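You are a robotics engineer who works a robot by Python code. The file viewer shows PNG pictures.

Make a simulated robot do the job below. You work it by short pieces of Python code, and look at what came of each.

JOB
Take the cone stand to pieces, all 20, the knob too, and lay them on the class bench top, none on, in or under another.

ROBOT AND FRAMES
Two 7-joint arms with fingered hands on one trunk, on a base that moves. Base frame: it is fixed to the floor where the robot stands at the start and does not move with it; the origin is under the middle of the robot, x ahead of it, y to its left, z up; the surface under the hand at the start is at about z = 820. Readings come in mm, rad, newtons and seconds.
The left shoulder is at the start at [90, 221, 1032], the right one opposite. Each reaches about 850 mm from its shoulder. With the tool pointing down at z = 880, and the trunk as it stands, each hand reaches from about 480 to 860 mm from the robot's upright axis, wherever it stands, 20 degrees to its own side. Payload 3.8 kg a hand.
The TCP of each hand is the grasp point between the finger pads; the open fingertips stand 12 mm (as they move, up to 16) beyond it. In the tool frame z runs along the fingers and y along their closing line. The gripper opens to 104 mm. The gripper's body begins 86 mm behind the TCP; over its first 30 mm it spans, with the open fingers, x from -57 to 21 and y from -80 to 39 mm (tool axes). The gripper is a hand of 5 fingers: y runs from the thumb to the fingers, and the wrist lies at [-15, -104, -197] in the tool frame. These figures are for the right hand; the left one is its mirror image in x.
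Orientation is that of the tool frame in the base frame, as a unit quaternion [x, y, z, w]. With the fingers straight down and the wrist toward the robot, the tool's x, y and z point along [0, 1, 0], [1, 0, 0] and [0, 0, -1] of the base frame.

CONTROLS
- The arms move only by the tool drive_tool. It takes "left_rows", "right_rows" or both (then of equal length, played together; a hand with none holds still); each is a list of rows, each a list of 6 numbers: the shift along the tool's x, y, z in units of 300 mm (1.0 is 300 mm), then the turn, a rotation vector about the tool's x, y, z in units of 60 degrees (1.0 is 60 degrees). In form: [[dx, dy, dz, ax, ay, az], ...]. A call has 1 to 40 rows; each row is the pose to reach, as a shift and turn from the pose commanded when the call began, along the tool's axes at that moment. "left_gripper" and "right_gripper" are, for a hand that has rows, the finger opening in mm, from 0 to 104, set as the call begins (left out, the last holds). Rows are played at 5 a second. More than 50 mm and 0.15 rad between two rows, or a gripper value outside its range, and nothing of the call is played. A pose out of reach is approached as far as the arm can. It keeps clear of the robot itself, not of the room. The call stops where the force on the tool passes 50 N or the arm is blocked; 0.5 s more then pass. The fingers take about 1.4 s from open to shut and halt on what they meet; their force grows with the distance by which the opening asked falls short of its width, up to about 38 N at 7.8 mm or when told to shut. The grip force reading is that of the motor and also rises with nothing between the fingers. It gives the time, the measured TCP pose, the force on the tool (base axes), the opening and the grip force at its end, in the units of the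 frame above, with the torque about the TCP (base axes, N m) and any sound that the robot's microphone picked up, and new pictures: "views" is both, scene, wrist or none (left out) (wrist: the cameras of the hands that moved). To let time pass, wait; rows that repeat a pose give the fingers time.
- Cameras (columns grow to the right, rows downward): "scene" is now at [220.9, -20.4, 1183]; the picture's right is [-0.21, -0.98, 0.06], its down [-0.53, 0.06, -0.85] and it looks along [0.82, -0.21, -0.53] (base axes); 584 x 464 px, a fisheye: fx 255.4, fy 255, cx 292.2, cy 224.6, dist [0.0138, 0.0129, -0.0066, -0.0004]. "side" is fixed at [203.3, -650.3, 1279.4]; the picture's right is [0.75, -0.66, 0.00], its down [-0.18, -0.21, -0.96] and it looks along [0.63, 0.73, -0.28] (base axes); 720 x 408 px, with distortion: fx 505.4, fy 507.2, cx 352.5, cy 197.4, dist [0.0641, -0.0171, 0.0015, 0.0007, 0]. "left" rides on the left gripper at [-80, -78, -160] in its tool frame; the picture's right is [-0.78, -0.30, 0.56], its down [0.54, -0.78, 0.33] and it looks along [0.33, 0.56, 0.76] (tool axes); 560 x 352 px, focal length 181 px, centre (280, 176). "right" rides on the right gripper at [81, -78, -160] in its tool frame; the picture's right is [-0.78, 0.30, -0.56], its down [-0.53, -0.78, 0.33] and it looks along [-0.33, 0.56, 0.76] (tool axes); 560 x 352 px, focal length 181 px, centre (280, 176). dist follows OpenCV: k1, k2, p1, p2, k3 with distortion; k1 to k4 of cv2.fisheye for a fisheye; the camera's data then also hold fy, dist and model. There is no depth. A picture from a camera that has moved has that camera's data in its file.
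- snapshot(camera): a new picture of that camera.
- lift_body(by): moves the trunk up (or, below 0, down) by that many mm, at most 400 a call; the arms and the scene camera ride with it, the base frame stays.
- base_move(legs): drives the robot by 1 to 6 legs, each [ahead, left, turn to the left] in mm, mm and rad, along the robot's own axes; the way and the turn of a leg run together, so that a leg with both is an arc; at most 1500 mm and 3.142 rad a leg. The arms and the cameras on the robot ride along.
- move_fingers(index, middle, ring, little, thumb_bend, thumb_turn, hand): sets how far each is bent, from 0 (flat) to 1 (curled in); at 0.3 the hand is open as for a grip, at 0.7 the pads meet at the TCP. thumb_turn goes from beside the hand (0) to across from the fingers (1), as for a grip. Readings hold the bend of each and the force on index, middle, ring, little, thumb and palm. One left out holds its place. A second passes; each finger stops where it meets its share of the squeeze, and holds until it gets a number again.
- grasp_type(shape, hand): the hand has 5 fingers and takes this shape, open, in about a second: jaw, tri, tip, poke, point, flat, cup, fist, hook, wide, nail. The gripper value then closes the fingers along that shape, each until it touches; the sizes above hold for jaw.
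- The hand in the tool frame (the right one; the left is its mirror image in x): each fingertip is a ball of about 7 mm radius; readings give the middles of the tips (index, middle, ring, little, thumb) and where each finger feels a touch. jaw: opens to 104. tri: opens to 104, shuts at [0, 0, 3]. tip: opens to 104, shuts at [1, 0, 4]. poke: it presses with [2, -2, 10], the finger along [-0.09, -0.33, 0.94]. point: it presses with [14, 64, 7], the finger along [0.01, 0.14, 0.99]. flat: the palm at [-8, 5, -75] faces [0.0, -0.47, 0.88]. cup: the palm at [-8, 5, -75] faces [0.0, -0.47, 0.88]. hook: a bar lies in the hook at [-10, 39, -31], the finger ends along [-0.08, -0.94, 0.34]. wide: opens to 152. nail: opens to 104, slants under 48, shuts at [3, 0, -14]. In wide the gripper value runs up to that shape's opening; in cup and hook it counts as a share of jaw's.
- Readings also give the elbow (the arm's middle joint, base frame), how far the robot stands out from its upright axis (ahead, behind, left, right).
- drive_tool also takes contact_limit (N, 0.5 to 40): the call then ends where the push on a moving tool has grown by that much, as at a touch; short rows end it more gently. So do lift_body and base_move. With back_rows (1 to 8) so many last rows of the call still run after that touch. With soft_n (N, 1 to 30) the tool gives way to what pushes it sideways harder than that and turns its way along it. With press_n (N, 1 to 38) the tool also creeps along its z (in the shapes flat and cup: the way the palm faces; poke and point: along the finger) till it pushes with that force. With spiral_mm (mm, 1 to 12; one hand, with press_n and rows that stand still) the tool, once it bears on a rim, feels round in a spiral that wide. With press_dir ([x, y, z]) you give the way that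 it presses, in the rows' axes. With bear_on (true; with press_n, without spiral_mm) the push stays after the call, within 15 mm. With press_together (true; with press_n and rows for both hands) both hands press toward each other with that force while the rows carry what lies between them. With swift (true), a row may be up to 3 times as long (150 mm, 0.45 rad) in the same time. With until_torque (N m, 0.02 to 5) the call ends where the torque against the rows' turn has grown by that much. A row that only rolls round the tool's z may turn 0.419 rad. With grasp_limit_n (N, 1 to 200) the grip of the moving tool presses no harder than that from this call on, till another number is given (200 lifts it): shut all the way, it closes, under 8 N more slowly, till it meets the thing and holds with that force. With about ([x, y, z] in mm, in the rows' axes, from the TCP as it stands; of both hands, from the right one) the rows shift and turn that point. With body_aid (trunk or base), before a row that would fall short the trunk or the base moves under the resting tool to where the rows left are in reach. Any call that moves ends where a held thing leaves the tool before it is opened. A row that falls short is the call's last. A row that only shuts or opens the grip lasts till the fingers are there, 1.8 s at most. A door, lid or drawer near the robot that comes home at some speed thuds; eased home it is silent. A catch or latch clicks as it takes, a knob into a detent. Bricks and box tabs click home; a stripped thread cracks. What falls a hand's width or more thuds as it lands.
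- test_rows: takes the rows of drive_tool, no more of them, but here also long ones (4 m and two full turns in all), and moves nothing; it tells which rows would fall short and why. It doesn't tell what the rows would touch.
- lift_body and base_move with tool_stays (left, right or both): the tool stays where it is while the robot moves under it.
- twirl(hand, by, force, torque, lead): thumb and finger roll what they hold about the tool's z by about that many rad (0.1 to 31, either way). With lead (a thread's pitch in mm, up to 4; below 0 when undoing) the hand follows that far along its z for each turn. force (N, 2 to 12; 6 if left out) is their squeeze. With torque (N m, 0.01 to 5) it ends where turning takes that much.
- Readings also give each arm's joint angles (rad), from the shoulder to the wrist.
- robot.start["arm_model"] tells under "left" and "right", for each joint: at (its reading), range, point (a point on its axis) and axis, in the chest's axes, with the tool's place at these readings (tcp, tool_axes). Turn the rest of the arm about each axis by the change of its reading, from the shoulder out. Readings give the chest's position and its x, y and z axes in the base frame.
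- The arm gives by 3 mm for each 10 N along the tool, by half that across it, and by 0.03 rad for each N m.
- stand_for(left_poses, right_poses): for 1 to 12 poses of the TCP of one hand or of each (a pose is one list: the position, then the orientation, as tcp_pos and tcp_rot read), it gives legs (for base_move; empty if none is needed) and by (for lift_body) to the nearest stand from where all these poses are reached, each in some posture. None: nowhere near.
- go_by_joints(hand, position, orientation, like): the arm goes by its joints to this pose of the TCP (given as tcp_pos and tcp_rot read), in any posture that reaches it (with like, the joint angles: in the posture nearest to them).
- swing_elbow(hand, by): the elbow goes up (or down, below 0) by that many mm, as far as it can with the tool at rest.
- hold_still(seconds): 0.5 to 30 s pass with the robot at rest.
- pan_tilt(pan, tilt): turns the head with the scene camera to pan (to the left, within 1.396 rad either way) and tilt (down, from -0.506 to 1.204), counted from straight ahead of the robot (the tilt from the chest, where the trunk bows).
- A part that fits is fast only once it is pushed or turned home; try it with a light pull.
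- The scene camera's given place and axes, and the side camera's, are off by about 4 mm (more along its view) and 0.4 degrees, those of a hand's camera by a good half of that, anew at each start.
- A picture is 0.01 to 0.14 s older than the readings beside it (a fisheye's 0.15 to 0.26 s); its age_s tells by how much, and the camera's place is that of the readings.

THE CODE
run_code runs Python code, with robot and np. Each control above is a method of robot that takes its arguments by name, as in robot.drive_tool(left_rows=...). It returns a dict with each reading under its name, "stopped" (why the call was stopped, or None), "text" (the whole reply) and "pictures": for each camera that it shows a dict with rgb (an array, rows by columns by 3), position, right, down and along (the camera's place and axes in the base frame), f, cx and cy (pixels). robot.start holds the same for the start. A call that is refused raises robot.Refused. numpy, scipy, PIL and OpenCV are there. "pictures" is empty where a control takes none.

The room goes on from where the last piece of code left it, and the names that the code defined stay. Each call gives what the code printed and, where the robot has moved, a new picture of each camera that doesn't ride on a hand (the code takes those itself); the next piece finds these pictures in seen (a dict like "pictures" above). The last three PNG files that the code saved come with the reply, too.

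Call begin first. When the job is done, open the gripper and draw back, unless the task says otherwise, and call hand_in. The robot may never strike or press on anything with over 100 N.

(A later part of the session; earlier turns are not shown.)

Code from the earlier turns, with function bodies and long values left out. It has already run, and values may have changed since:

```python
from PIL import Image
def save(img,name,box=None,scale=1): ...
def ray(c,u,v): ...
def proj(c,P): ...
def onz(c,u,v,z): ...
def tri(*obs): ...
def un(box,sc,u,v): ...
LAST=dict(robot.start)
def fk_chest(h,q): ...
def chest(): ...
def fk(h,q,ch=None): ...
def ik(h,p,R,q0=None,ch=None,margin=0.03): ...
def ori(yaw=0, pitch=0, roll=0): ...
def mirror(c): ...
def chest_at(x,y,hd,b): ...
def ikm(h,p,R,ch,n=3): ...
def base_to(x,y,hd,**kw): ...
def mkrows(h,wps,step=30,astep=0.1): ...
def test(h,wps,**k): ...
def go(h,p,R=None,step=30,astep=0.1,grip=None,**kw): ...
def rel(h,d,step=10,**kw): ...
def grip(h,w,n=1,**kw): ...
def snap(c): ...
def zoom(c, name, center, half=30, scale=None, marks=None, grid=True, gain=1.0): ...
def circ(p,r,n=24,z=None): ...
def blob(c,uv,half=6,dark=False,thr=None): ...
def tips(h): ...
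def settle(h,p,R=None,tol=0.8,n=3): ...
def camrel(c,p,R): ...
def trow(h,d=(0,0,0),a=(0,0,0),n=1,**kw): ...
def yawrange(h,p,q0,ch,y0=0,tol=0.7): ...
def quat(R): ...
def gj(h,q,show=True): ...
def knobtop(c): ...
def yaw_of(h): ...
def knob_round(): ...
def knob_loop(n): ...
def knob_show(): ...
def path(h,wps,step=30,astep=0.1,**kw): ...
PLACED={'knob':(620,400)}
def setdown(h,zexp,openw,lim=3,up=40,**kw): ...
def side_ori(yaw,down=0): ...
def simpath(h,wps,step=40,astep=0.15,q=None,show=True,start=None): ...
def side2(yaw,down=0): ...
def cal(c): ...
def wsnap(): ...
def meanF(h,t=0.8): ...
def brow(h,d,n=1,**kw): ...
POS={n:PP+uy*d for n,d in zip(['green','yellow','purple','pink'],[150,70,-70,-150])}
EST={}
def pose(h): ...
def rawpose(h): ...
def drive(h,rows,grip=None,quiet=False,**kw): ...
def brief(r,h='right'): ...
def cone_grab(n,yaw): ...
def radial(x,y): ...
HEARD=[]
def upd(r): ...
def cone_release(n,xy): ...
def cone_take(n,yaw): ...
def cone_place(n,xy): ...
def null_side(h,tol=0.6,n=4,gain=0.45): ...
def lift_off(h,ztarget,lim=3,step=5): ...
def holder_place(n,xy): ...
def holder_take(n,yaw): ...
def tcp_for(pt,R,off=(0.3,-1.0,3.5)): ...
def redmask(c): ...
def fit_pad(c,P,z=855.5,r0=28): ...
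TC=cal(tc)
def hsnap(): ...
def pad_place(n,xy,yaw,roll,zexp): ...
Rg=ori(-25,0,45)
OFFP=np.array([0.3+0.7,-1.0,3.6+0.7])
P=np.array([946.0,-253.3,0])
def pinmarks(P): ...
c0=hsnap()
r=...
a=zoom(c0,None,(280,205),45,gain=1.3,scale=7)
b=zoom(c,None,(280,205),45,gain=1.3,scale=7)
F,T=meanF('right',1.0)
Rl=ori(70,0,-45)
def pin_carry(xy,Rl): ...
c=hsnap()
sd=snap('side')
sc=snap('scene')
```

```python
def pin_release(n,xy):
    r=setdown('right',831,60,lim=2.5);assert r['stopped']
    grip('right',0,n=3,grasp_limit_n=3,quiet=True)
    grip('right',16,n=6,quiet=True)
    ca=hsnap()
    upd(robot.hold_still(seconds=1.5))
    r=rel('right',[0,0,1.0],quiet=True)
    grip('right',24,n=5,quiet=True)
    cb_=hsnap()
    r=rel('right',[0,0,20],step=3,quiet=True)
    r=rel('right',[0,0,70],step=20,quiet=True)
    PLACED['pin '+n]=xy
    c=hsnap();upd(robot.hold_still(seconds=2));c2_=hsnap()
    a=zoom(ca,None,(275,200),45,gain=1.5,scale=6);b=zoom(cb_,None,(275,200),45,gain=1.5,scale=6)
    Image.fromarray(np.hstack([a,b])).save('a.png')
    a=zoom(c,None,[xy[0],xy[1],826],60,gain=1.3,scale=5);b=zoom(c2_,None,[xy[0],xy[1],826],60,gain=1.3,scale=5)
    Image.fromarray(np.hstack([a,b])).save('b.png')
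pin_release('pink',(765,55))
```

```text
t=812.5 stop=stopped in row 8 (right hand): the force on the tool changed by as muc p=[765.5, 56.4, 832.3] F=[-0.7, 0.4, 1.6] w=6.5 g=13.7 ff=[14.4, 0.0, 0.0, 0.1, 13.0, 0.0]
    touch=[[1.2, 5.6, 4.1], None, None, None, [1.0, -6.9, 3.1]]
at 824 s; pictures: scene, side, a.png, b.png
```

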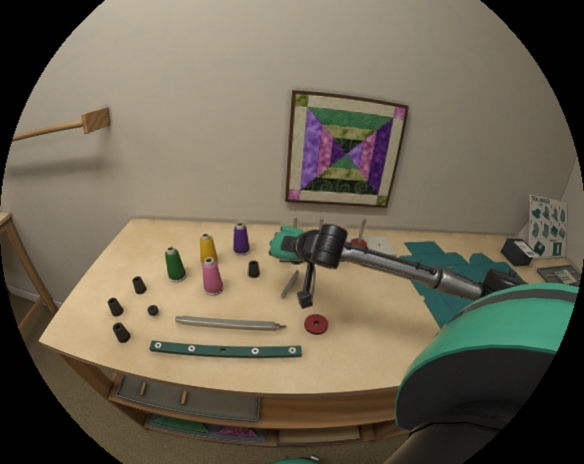

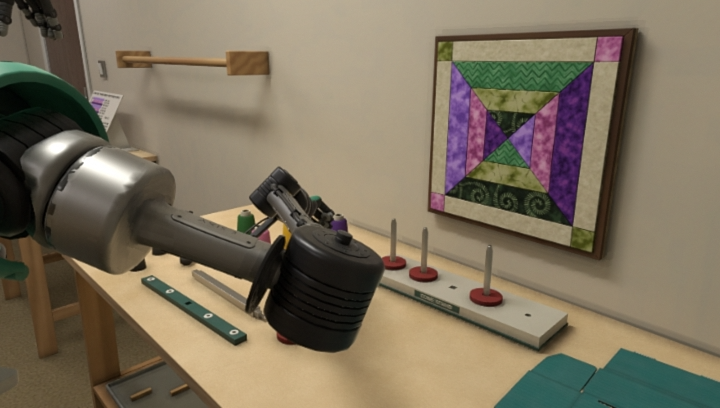

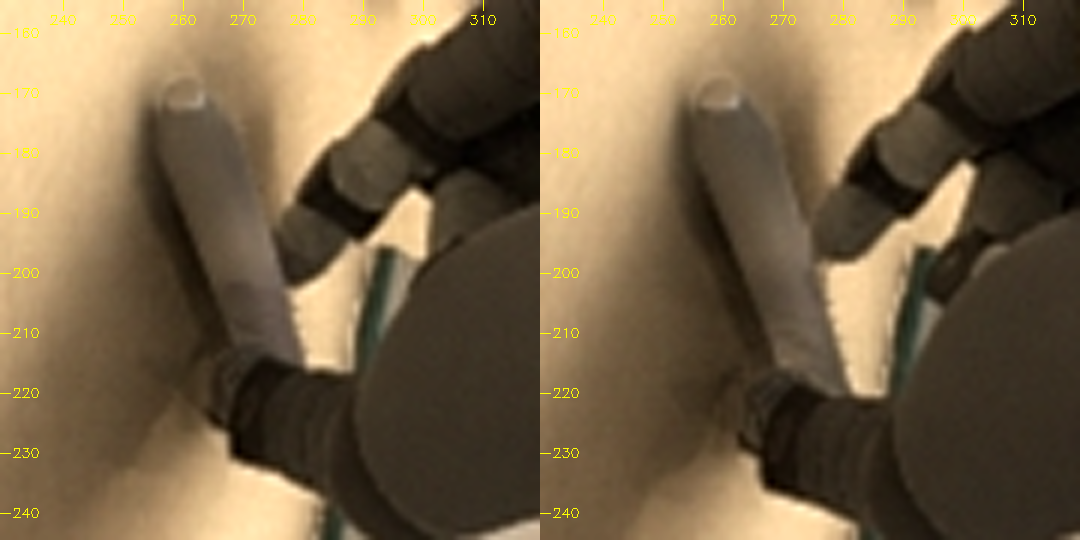

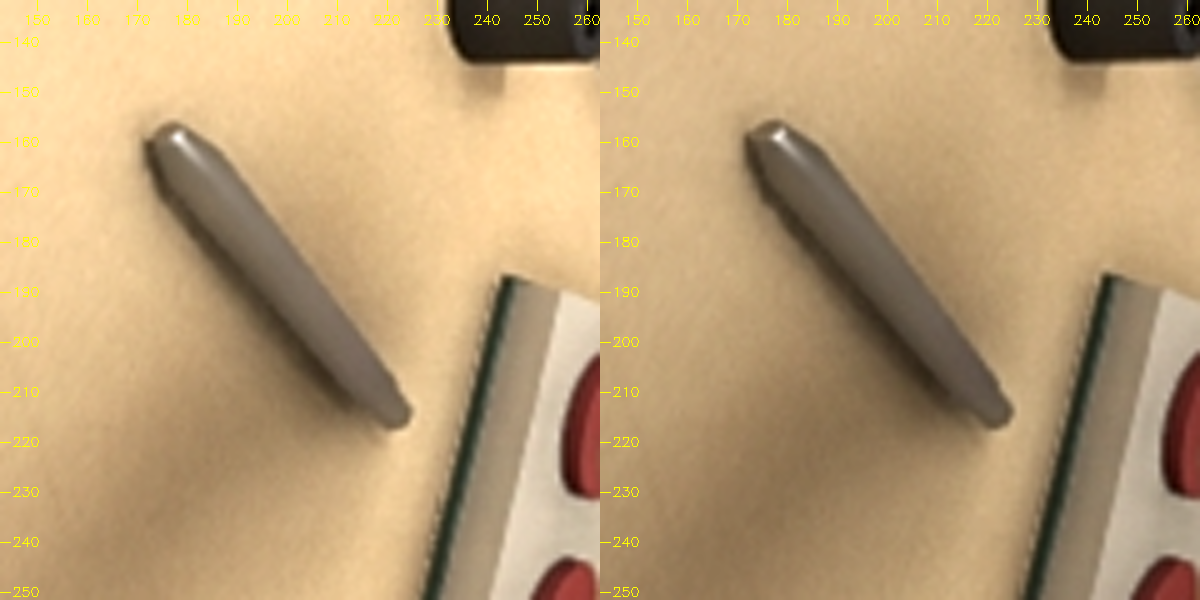

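```python
def pin_approach(n,yaw):
    global Rg
    Rg=ori(yaw,0,45);P=POS[n];p,R=pose('right')
    W=[([780,(p[1]+P[1])/2,990],ori(25,0,0)),([810,P[1],1000],Rg),(tcp_for(P+[0,0,985],Rg,OFFP),Rg)]
    t=test('right',W+[(tcp_for(P+[0,0,890],Rg,OFFP),Rg)],step=40,astep=0.14)['text'];assert t.startswith('every row'),t
    r=path('right',W,step=30,astep=0.11,grip=45,grasp_limit_n=14,quiet=True);assert not r['stopped']
    r=go('right',tcp_for(P+[0,0,925],Rg,OFFP),Rg,step=10,contact_limit=3,quiet=True);assert not r['stopped']
    c=hsnap();f=fit_pad(c,P);print('pad fit',f,'expected',P)
    r=go('right',tcp_for(P+[0,0,890],Rg,OFFP),Rg,step=6,contact_limit=3);assert not r['stopped']
    print(r['right_joint angles'],r['right_elbow'])
    c=hsnap();print('pad fit',fit_pad(c,P))
    zoom(c,'a.png',(280,205),50,marks=np.vstack([pinmarks(P),tips('right')[[0,4]]]),gain=1.3)
POS['purple']=np.array([939.2,-173.6,0])
pin_approach('purple',-20)
```

```text
pad fit (array([ 940.27, -173.04,    0.  ]), np.float64(28.268777530292287), 169) expected [ 939.2 -173.6    0. ]
t=834.2 stop= p=[938.6, -178.2, 892.8] F=[0.2, -0.5, -0.4] w=42.8 g=0.1 ff=[0.0, 0.0, 0.0, 0.0, 0.0, 0.0]
[0.33, 0.853, 0.412, 1.094, 1.117, -0.846, 0.443] [459.0, -258.5, 1000.4]
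pad fit (array([ 940.37, -172.92,    0.  ]), np.float64(28.072667120001952), 198)
a.png origin (230, 155) scale 9
at 834 s; pictures: scene, side, a.png
```

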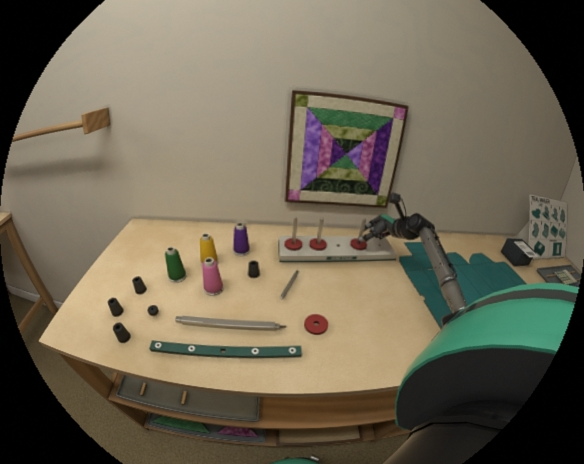

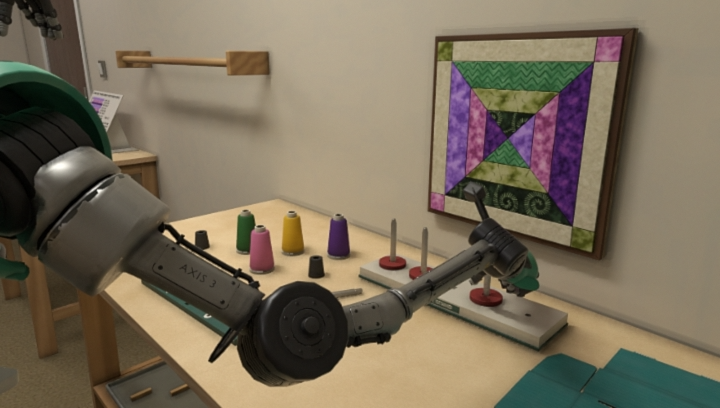

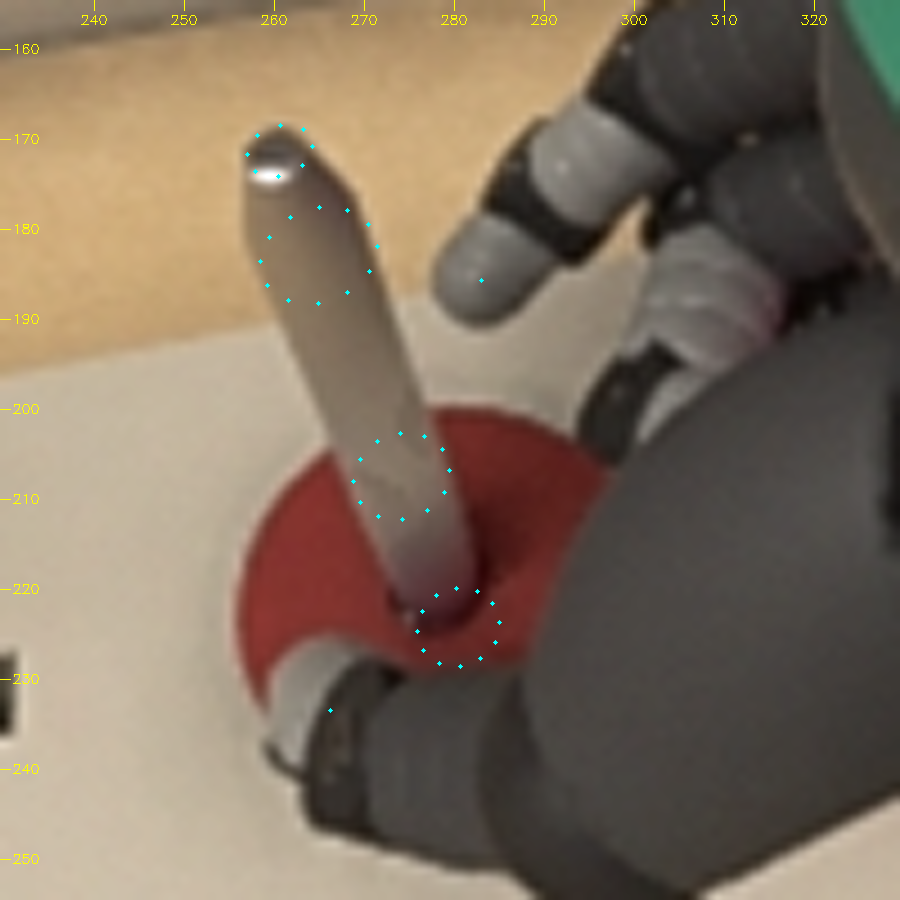

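```python
def elbow_up(zmin=1080):
    e=LAST['right_elbow'][2]
    if e<zmin:
        r=upd(robot.swing_elbow(hand='right',by=float(min(150,1130-e))));print('elbow',r['stopped'],r['right_elbow'],r['right_joint angles'])
elbow_up()
c=hsnap();zoom(c,'c.png',(280,205),50,marks=np.vstack([pinmarks(POS['purple']),tips('right')[[0,4]]]),gain=1.3)
def pin_pull(n):
    P=POS[n]
    r=grip('right',0,n=5,grasp_limit_n=14);print(r['right_fingertips'][0],r['right_fingertips'][4])
    assert 4<r['right_width']<11
    null_side('right',tol=0.6)
    for i in range(7):
        r=brow('right',[0,0,1.5],n=2,quiet=True)
        F,T=meanF('right',0.5);print(F,rawpose('right')[0],LAST['right_width'])
        assert F[2]>-13 and LAST['right_width']>4
        if np.hypot(F[0],F[1])>0.8: brow('right',[F[0]*0.3,F[1]*0.3,0],n=1,quiet=True)
    assert F[2]>-5
    null_side('right',tol=0.5)
    ok=lift_off('right',952,lim=4,step=3)
    c=hsnap();sd=snap('side')
    zoom(c,'a.png',(280,205),50,gain=1.3);zoom(sd,'b.png',P+[0,0,900],50,gain=1.3)
    assert ok and LAST['right_width']>4
pin_pull('purple')
```

```text
elbow None [476.0, -317.1, 1124.3] [0.483, 1.415, -0.644, 1.094, 2.082, -0.344, 0.421]
c.png origin (230, 155) scale 9
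t=839.2 stop= p=[937.9, -178.0, 893.6] F=[0.26, -0.45, 0.05] w=7.4 g=10.1 ff=[8.4, 0.0, 0.0, 0.0, 8.2, 0.0]
    touch=[[1.1, 4.2, 4.1], None, None, None, [1.0, -7.8, 4.7]]
[1.6, 9.3, 4.4] [-0.2, -12.1, 2.9]
  null [ 0.16 -0.29  0.09] [ 937.9 -178.2  893.5]
[ 0.13 -0.28 -2.62] [ 938.7 -179.1  893.2] 6.5
[ 0.75  0.02 -4.89] [ 938.5 -179.1  893.6] 6.2
[ 0.18  0.49 -7.72] [ 938.1 -178.2  893.2] 6.1
[ 0.29  0.46 -8.61] [ 940.1 -178.   896.1] 6.1
[ 0.18  0.3  -1.76] [ 939.3 -179.5  901.9] 6.2
[-0.02 -0.29 -0.48] [ 939.3 -179.3  901.9] 6.2
[ 0.65  0.32 -2.92] [ 938.8 -178.9  902.4] 6.1
  null [ 0.27  0.14 -2.26] [ 938.8 -178.8  902.4]
HEARD 853.1 pop
a.png origin (230, 155) scale 9
b.png origin (437, 221) scale 9
at 853 s; pictures: scene, side, c.png, a.png, b.png
```

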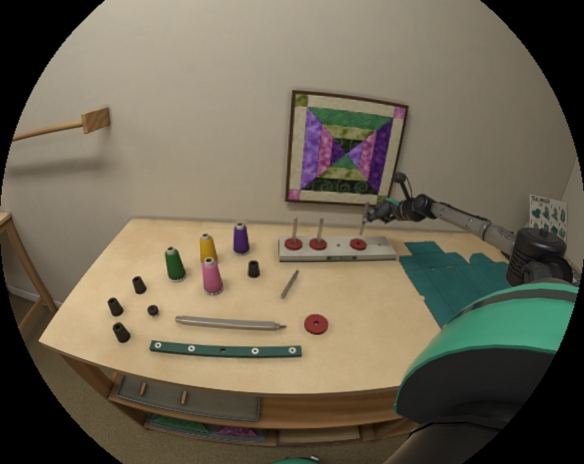

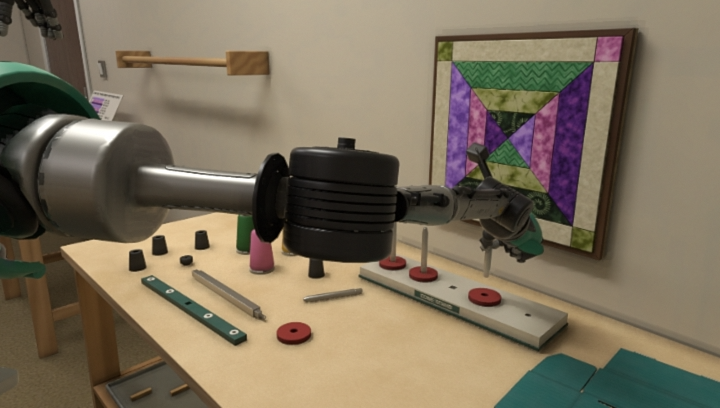

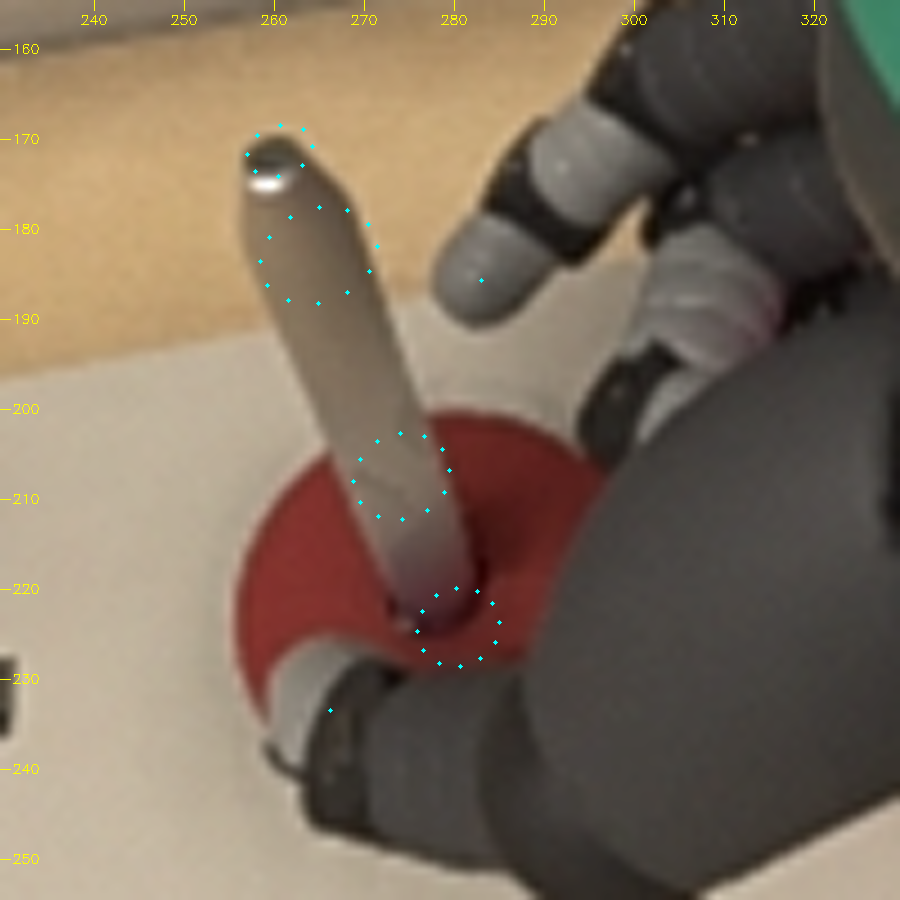

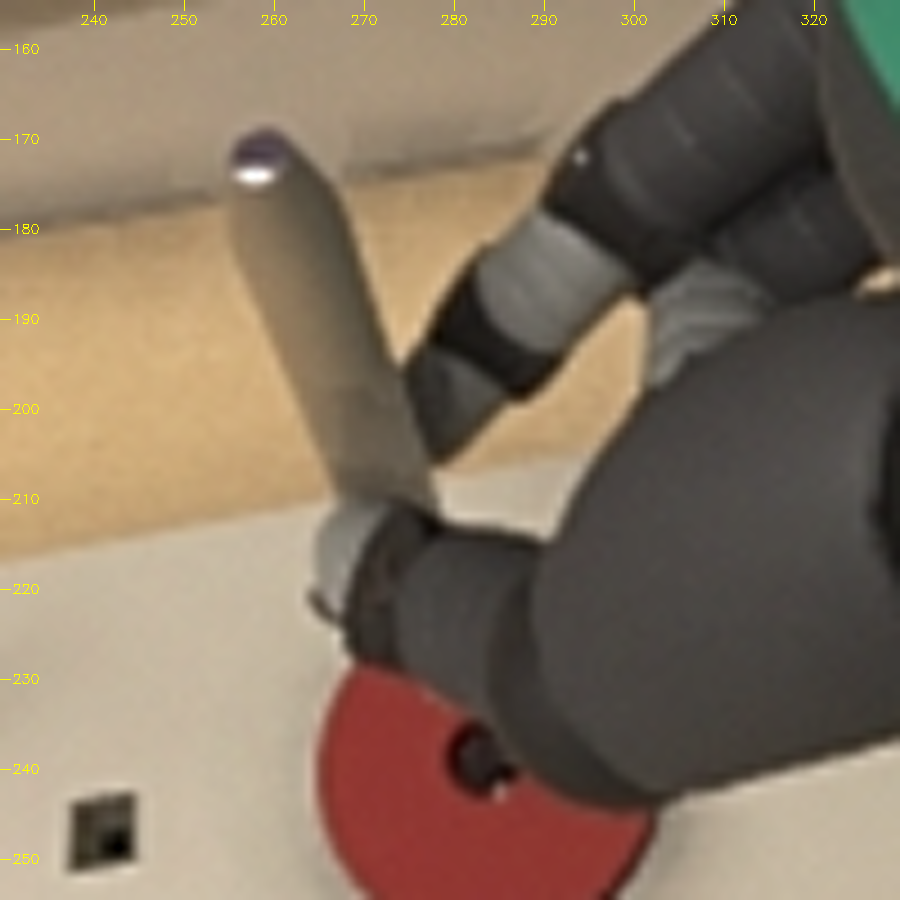

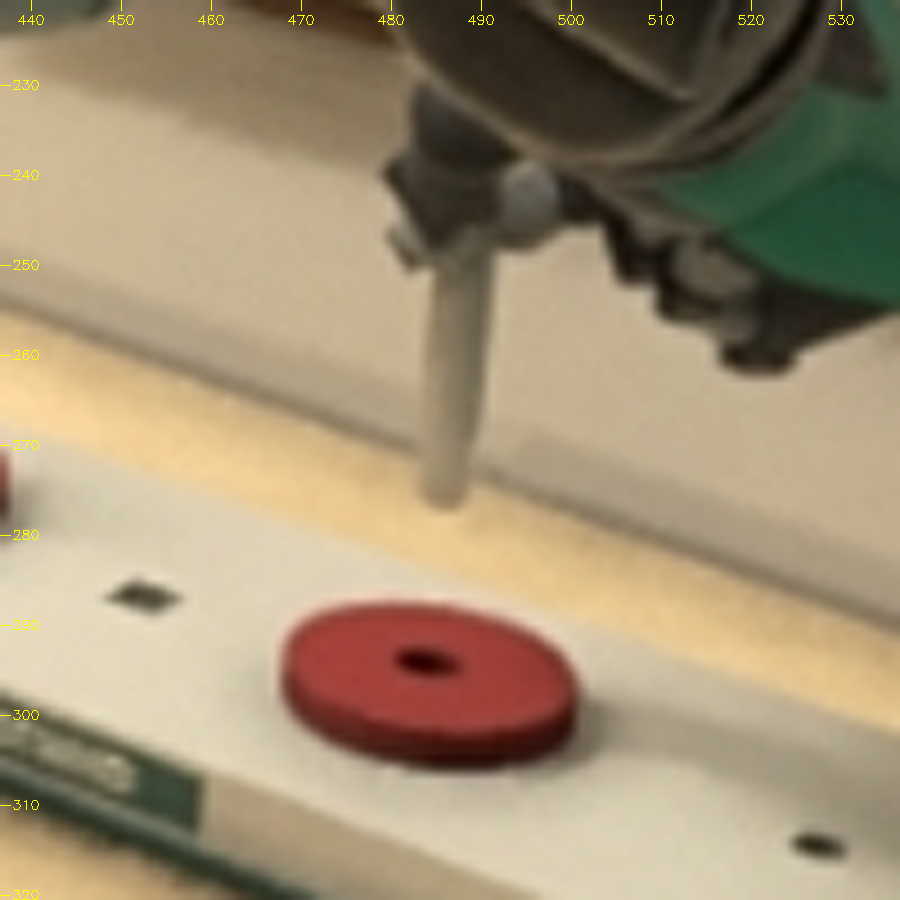

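```python
Rl=ori(68,0,-45)
pin_carry((770,-20),Rl)
c=hsnap();zoom(c,'c.png',(280,205),50,gain=1.3)
pin_release('purple',(770,-20))
```

```text
t=862.4 stop= p=[771.1, -22.8, 850.0] F=[0.8, 0.4, -0.6] w=5.0 g=14.4 ff=[10.7, 0.0, 0.0, 0.0, 9.8, 0.0]
    touch=[[7.0, 1.1, 4.6], None, None, None, [-2.4, -5.2, 0.7]]
[532.4, -169.3, 1302.6] [-0.674, 2.417, -0.178, 2.04, 2.852, 0.728, -1.382]
c.png origin (230, 155) scale 9
t=864.0 stop=stopped in row 2 (right hand): the held thing left the tool; the comma p=[771.0, -19.6, 840.5] F=[0.3, 0.5, 0.1] w=0.0 g=10.7 ff=[0.0, 0.1, 0.0, 0.0, 0.0, 0.0]
at 877 s; pictures: scene, side, c.png, a.png, b.png
```

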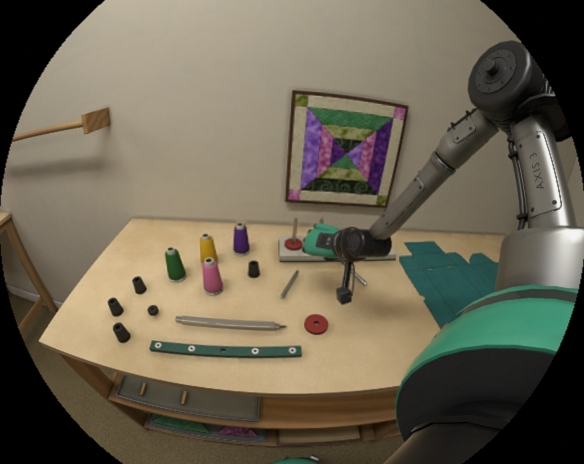

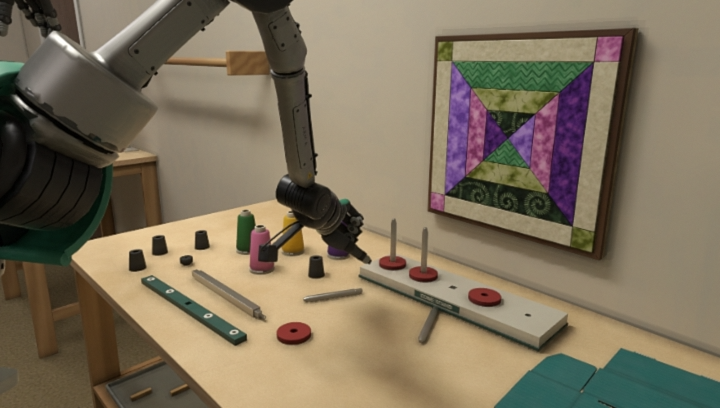

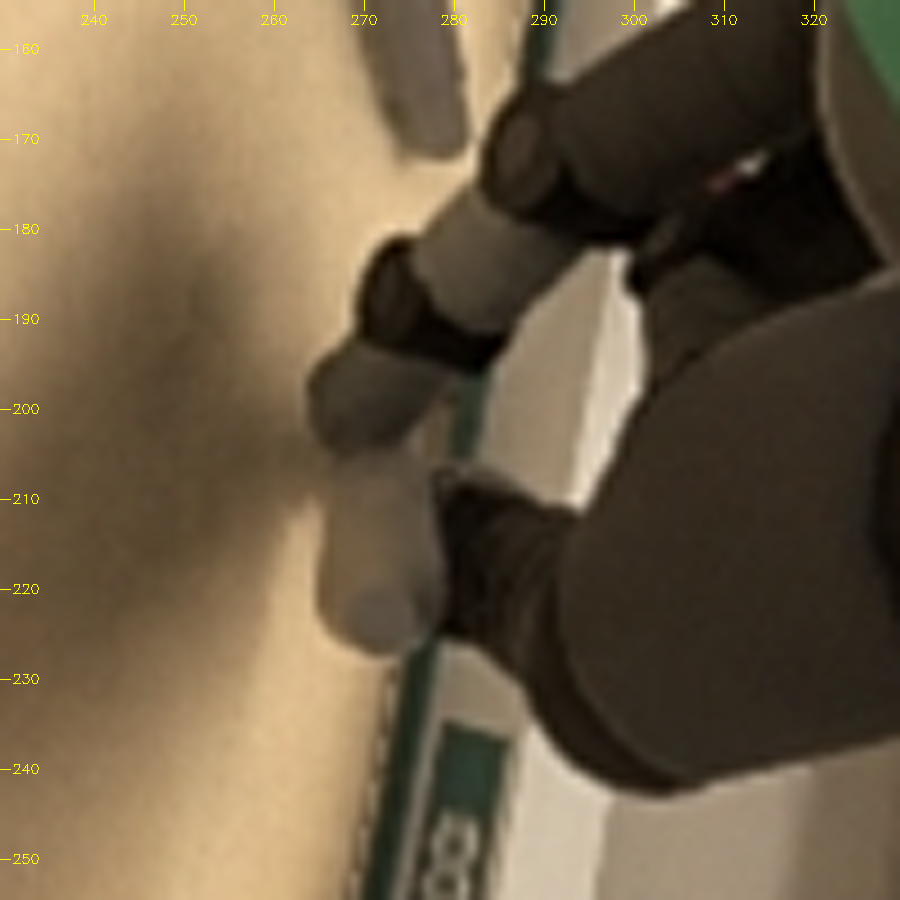

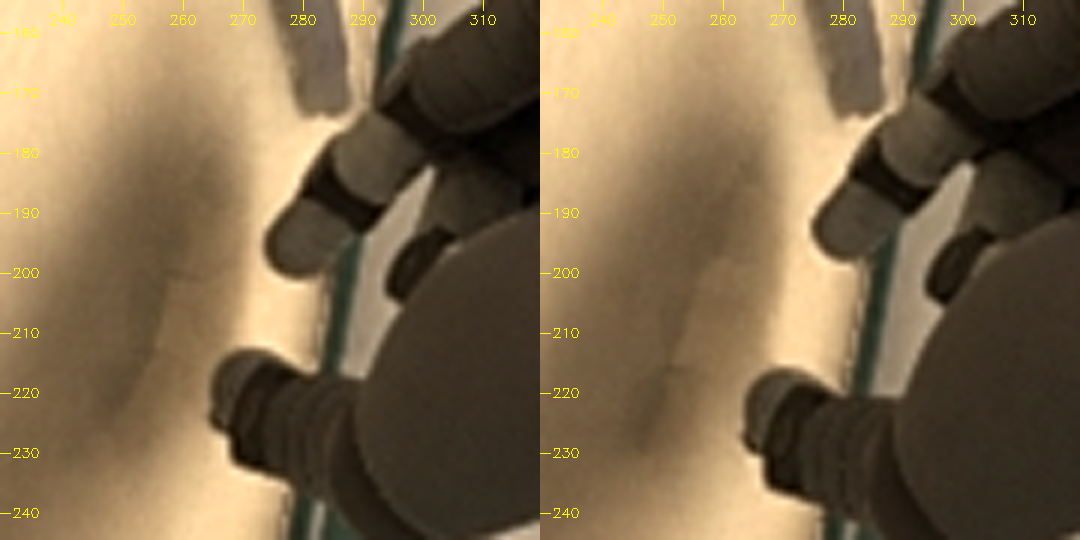

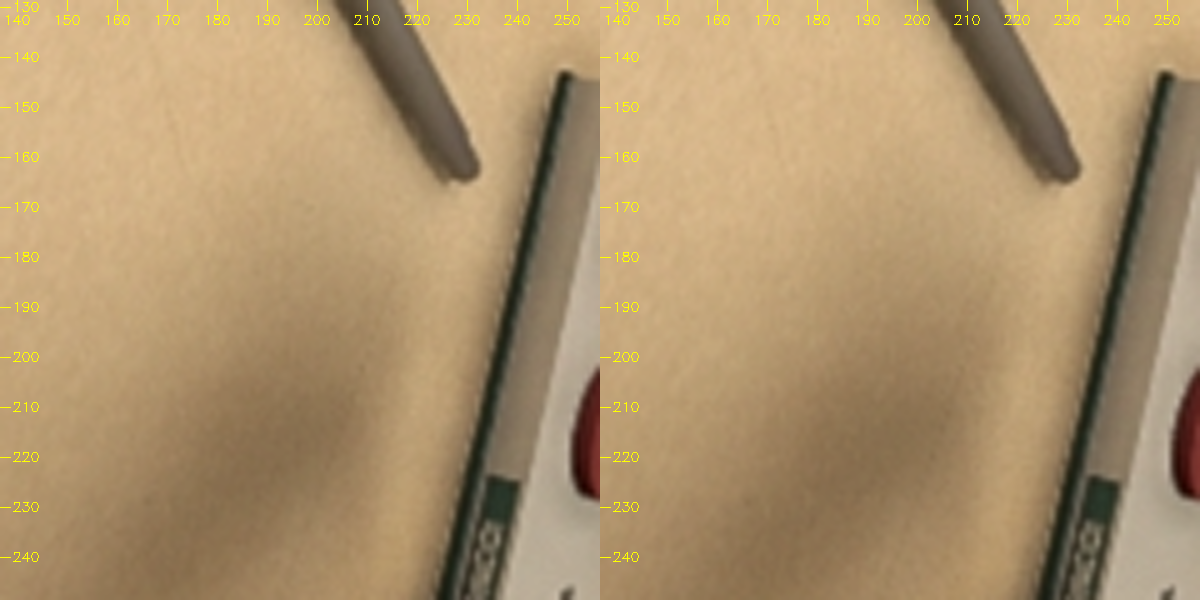

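```python
print(LAST['right_joint angles'],LAST['right_elbow'],pose('right')[0],HEARD)
sd=snap('side');zoom(sd,'a.png',(428,322),35,gain=1.2)
c=hsnap();save(c,'b.png',None,2)
print(onz(sd,436,309,826),onz(sd,422,342,826))
```

```text
[-0.375, 2.571, -0.328, 2.155, 2.85, 0.583, -1.274] [485.2, -166.2, 1370.3] [770.54 -20.68 931.97] [(799.3, 'pop'), (853.1, 'pop')]
a.png origin (393, 287) scale 12
[ 870.31 -116.8   826.  ] [ 768.2  -172.88  826.  ]
at 877 s; pictures: a.png, b.png
```

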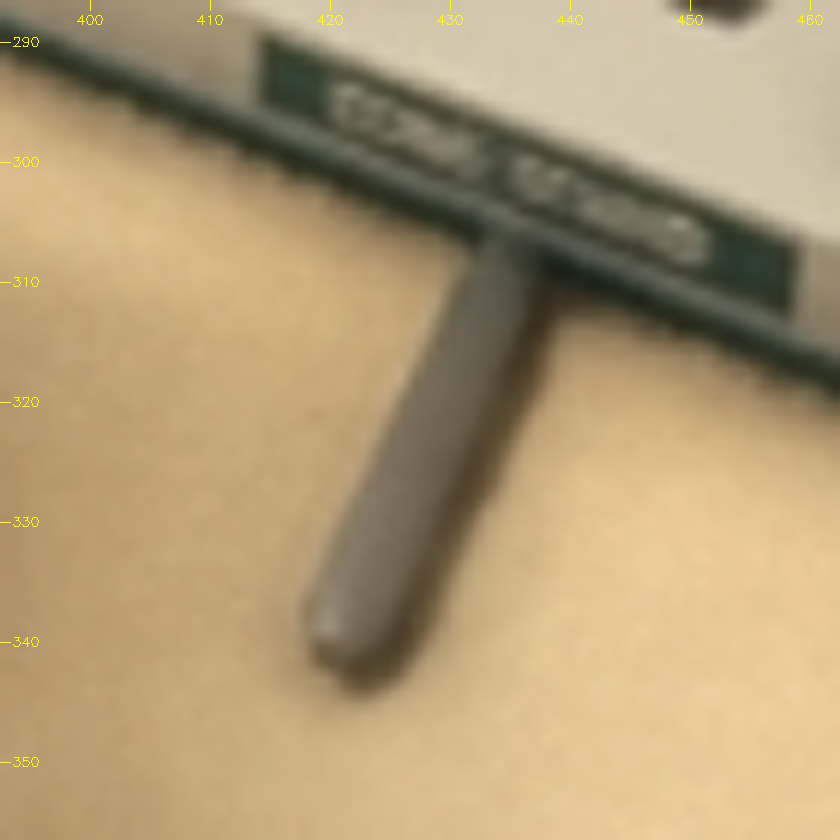

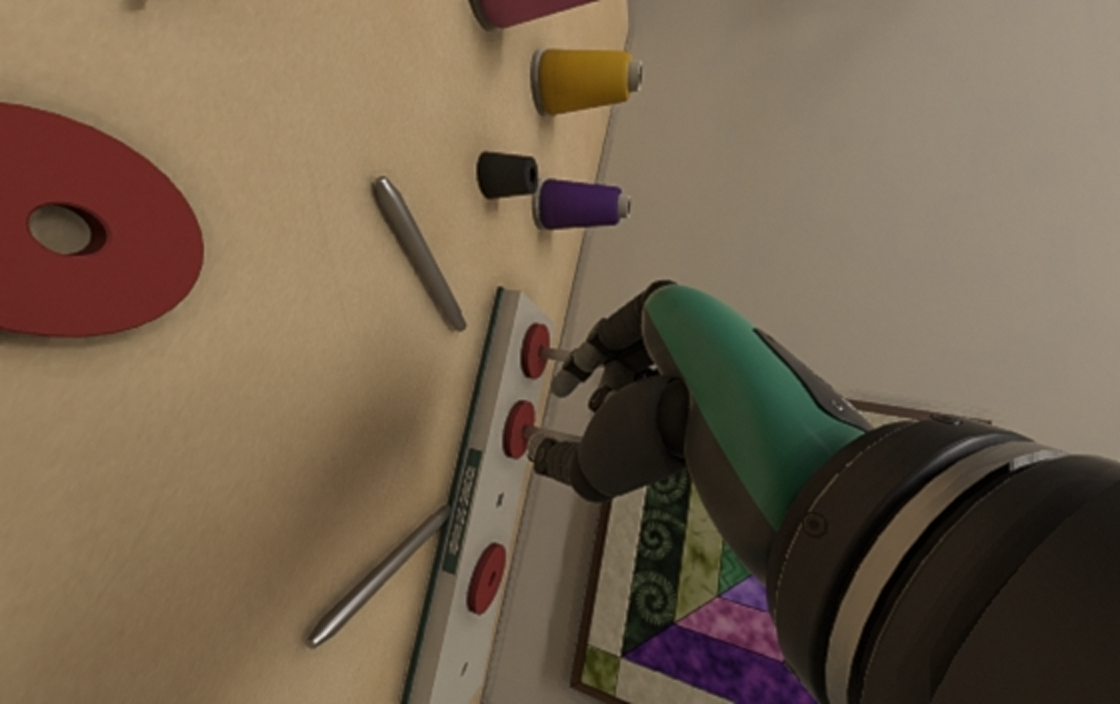

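```python
t=test('right',[([770,-20,1090],None)]);print(t['text'])
q0=np.array(LAST['right_joint angles'])
qt,e=ik('right',np.array([770,-40,1090.]),ori(30,0,-10),np.array([1.0,1.6,-1.0,1.9,1.0,-0.9,0.1]));print(qt,e)
def jline(qa,qb,n=10):
    for f in np.linspace(0,1,n+1):
        q=qa+(qb-qa)*f;p,R,pts=fk('right',q);print(round(f,1),p.round(),'cam',(p+R@TC['position']).round(),'elbow',pts[3].round(),'wrist',pts[5].round())
jline(q0,qt)
```

```text
right hand would fall short: row 1, 2, 3, 4, 5, 6 (row 1: joint 2, 5 at its end (1 is at the shoulder); short by 10.0 mm and 0.017 rad; another posture of the arm reaches the last pose; with body_aid the robot looks for a place from which the rows are in reach)
right fingertips at the last pose, as now bent (base frame): [[780.0, -3.0, 1087.0], [744.0, -13.0, 1130.0], [747.0, -18.0, 1147.0], [751.0, -20.0, 1160.0], [765.0, -38.0, 1088.0]]
[ 1.25  1.51 -0.79  1.91  1.24 -1.39  0.39] 0.0013482859220006055
0.0 [771. -21. 934.] cam [585. -35. 989.] elbow [ 486. -165. 1373.] wrist [ 612.  -71. 1083.]
0.1 [769. -15. 956.] cam [ 590.  -39. 1028.] elbow [ 467. -209. 1374.] wrist [ 626.  -88. 1112.]
0.2 [763. -14. 975.] cam [ 592.  -46. 1062.] elbow [ 449. -249. 1365.] wrist [ 637. -104. 1137.]
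0.3 [753. -15. 990.] cam [ 592.  -55. 1091.] elbow [ 434. -285. 1347.] wrist [ 644. -117. 1157.]
0.4 [ 744.  -20. 1001.] cam [ 593.  -61. 1116.] elbow [ 423. -313. 1322.] wrist [ 650. -127. 1173.]
0.5 [ 738.  -25. 1009.] cam [ 596.  -64. 1135.] elbow [ 419. -334. 1293.] wrist [ 656. -132. 1187.]
0.6 [ 736.  -31. 1016.] cam [ 601.  -61. 1152.] elbow [ 420. -347. 1262.] wrist [ 661. -131. 1201.]
0.7 [ 740.  -35. 1024.] cam [ 610.  -51. 1168.] elbow [ 428. -351. 1233.] wrist [ 666. -124. 1216.]
0.8 [ 747.  -38. 1038.] cam [ 621.  -35. 1185.] elbow [ 441. -347. 1207.] wrist [ 670. -112. 1235.]
0.9 [ 758.  -40. 1059.] cam [ 633.  -14. 1206.] elbow [ 459. -337. 1187.] wrist [ 672.  -96. 1258.]
1.0 [ 770.  -40. 1090.] cam [ 647.   11. 1232.] elbow [ 479. -320. 1176.] wrist [ 670.  -75. 1287.]
at 877 s; pictures: scene, side
```

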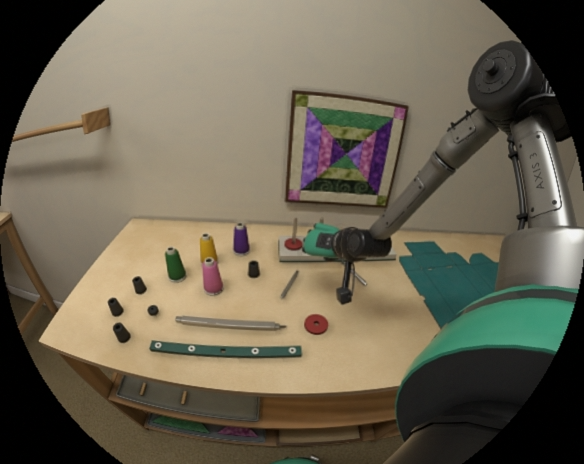

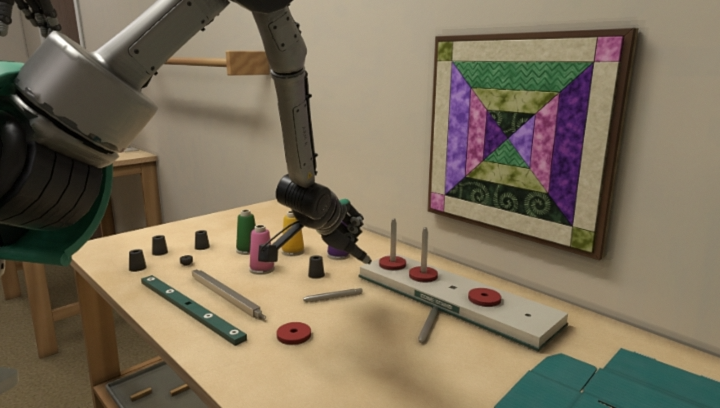

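```python
for f in (0.3,0.65,1.0): gj('right',q0+(qt-q0)*f)
EST.clear()
print(LAST['right_elbow'],LAST['chest position'])
```

```text
None [753.0, -14.1, 990.1] [0.105, 2.255, -0.461, 2.08, 2.485, -0.005, -0.89]
None [736.3, -31.9, 1019.8] [0.698, 1.873, -0.637, 1.998, 1.792, -0.703, -0.185]
None [770.0, -39.8, 1091.4] [1.021, 1.484, -0.539, 1.909, 1.22, -1.414, 0.387]
[478.9, -316.4, 1171.4] [120.3, 55.5, 1178.2]
at 882 s; pictures: scene, side
```

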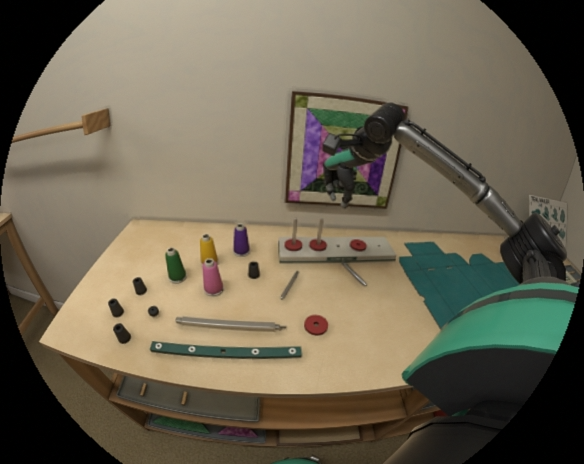

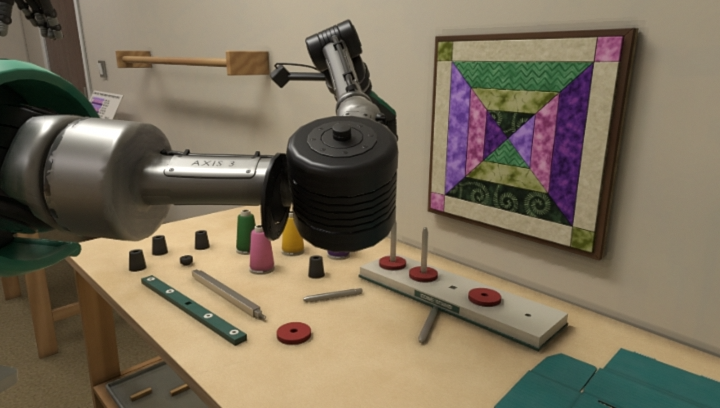

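```python
def pad_take(n,yaw):
    P=POS[n];R=ori(yaw);off=(0,-1.5,3.5)
    W=[([840,P[1],1030],R),(tcp_for(P+[0,0,1000],R,off),R),(tcp_for(P+[0,0,900],R,off),R,15)]
    t=test('right',W+[(tcp_for(P+[0,0,850],R,off),R)])['text'];assert t.startswith('every row'),t
    r=path('right',W,step=30,grip=74,grasp_limit_n=6,quiet=True);assert not r['stopped']
    c=hsnap();Pc,rr,nn=fit_pad(c,P);print('pad',Pc,rr,nn)
    assert np.linalg.norm(Pc-P)<6
    r=go('right',tcp_for(Pc+[0,0,863],R,off),R,step=6,contact_limit=2.5,quiet=True)
    r=go('right',tcp_for(Pc+[0,0,848],R,off),R,step=1.5,contact_limit=2);assert r['stopped']
    c=hsnap();print('pad',fit_pad(c,P),tips('right')[[0,1,4]])
    r=grip('right',0,n=4,grasp_limit_n=6)
    assert 45<r['right_width']<60
    r=brow('right',[0,0,16],n=8,contact_limit=4)
    c=hsnap();zoom(c,'c.png',(275,205),50,gain=1.3)
    assert not r['stopped'] and 45<r['right_width']<60
    r=brow('right',[0,0,50],n=6,quiet=True)
r=upd(robot.grasp_type(shape='tri',hand='right'))
pad_take('purple',0)
sd=snap('side');zoom(sd,'b.png',POS['purple']+[0,0,900],50,gain=1.3)
```

```text
pad [ 937.66 -172.21    0.  ] 28.73329700096313 495
t=890.9 stop=stopped in row 8 (right hand): the force on the tool changed by as muc p=[939.1, -171.9, 858.9] F=[0.8, 0.8, 2.2] w=74.9 g=0.0 ff=[0.1, 1.0, 0.0, 0.0, 0.0, 0.1]
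    touch=[None, [-12.5, 43.7, 12.0], None, None, None]
pad (array([ 936.52, -170.18,    0.  ]), np.float64(29.028330308240044), 455) [[ 982.22 -163.23  854.73]
 [ 982.67 -180.93  855.25]
 [ 894.1  -171.48  855.56]]
t=893.0 stop= p=[939.2, -171.7, 858.6] F=[0.15, 0.06, 0.55] w=51.3 g=5.7 ff=[3.4, 2.8, 0.0, 0.0, 5.6, 0.1]
    touch=[[8.1, 26.7, 5.0], [-7.4, 26.2, 4.2], None, None, [-0.4, -30.0, 2.7]]
t=895.0 stop= p=[938.0, -171.5, 874.4] F=[0.7, -0.1, 1.0] w=51.3 g=6.3 ff=[2.7, 3.0, 0.0, 0.1, 5.6, 0.0]
    touch=[[6.3, 26.2, 4.5], [-7.5, 27.3, 3.4], None, None, [-0.8, -30.0, 3.0]]
c.png origin (225, 155) scale 9
b.png origin (437, 221) scale 9
at 897 s; pictures: scene, side, c.png, b.png
```

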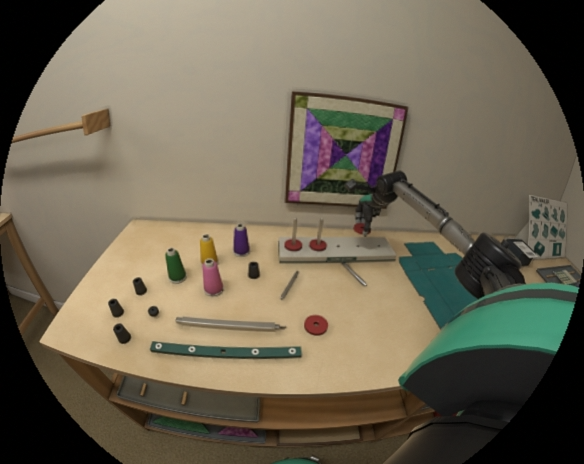

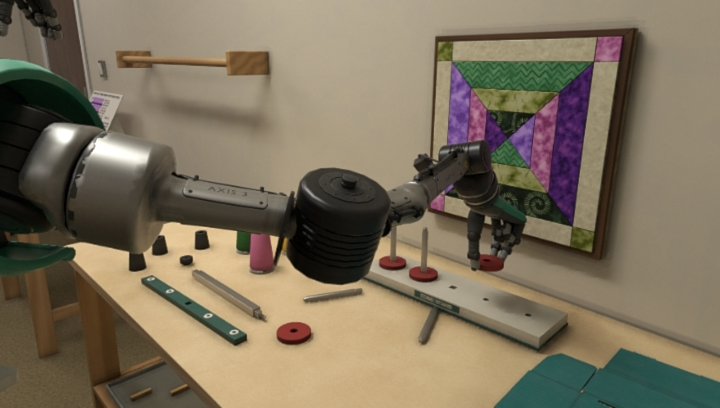

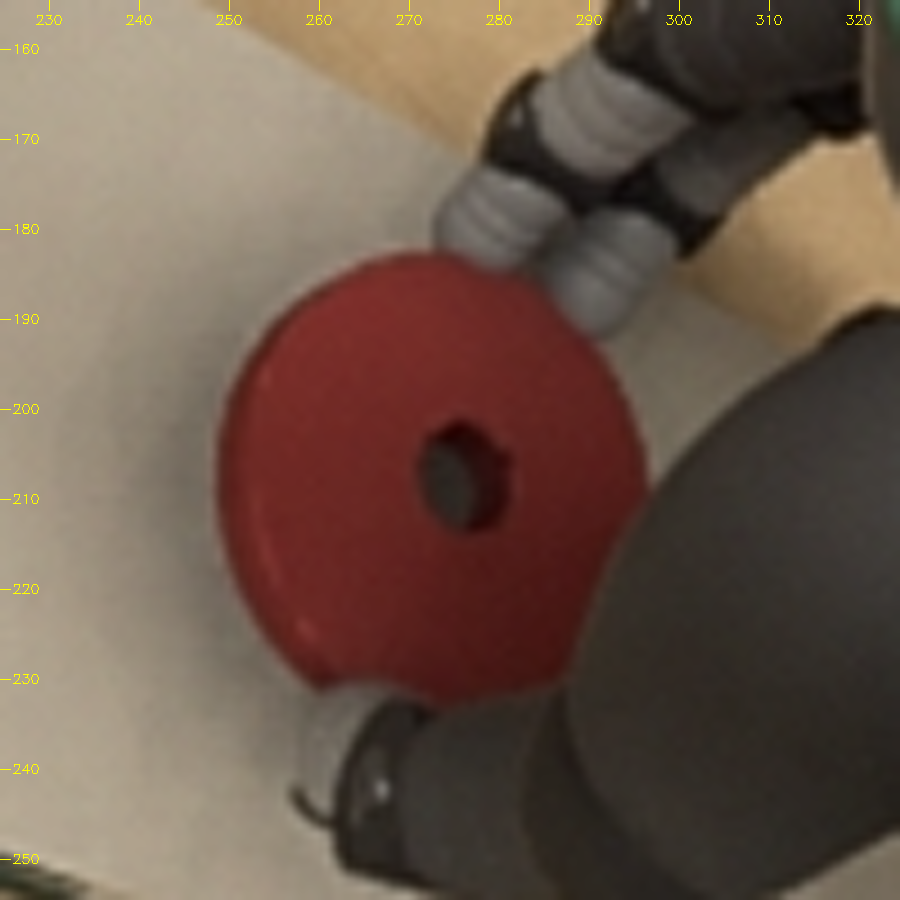

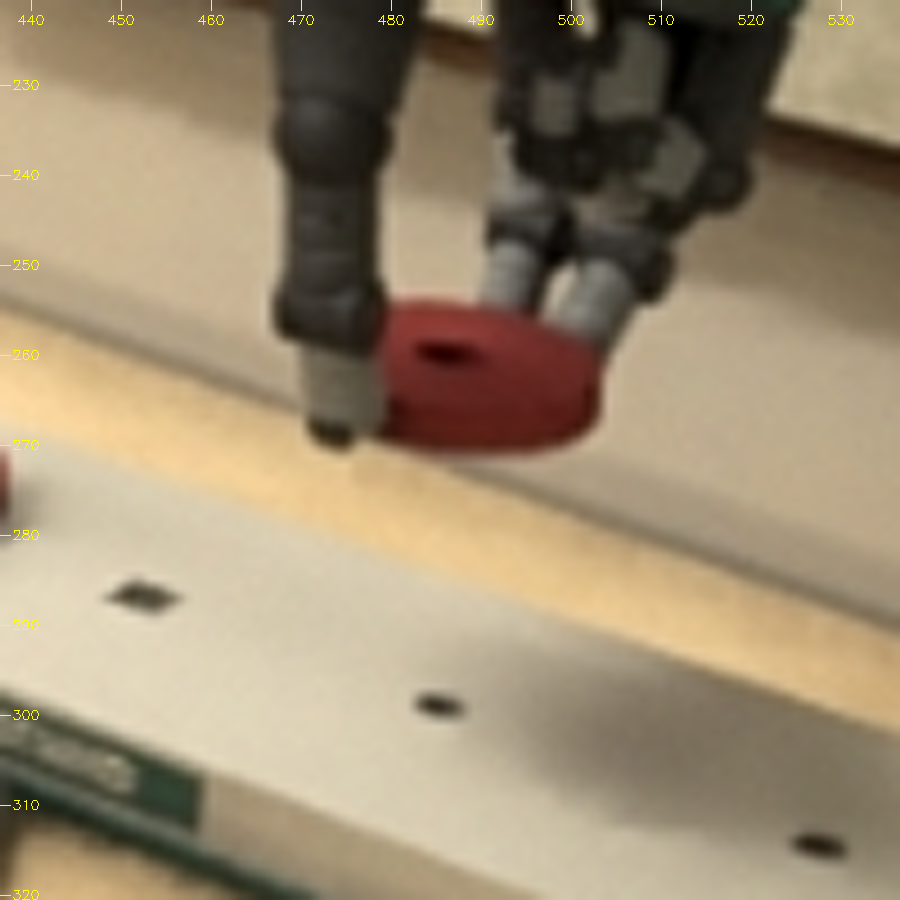

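```python
pad_place('purple',(630,-267),-10,0,833)
```

```text
elbow [315.8, -378.0, 1277.2]
t=904.4 stop=stopped in row 8 (right hand): the force on the tool changed by as muc p=[630.0, -267.9, 832.1] F=[0.0, -0.1, 0.9] w=51.0 g=6.1 ff=[3.2, 3.0, 0.0, 0.0, 6.2, 0.1]
    touch=[[8.0, 26.6, 4.0], [-7.9, 27.2, 3.9], None, None, [-0.3, -30.7, 4.1]]
b.png origin (356, 308) scale 9
at 909 s; pictures: scene, side, b.png, a.png
```

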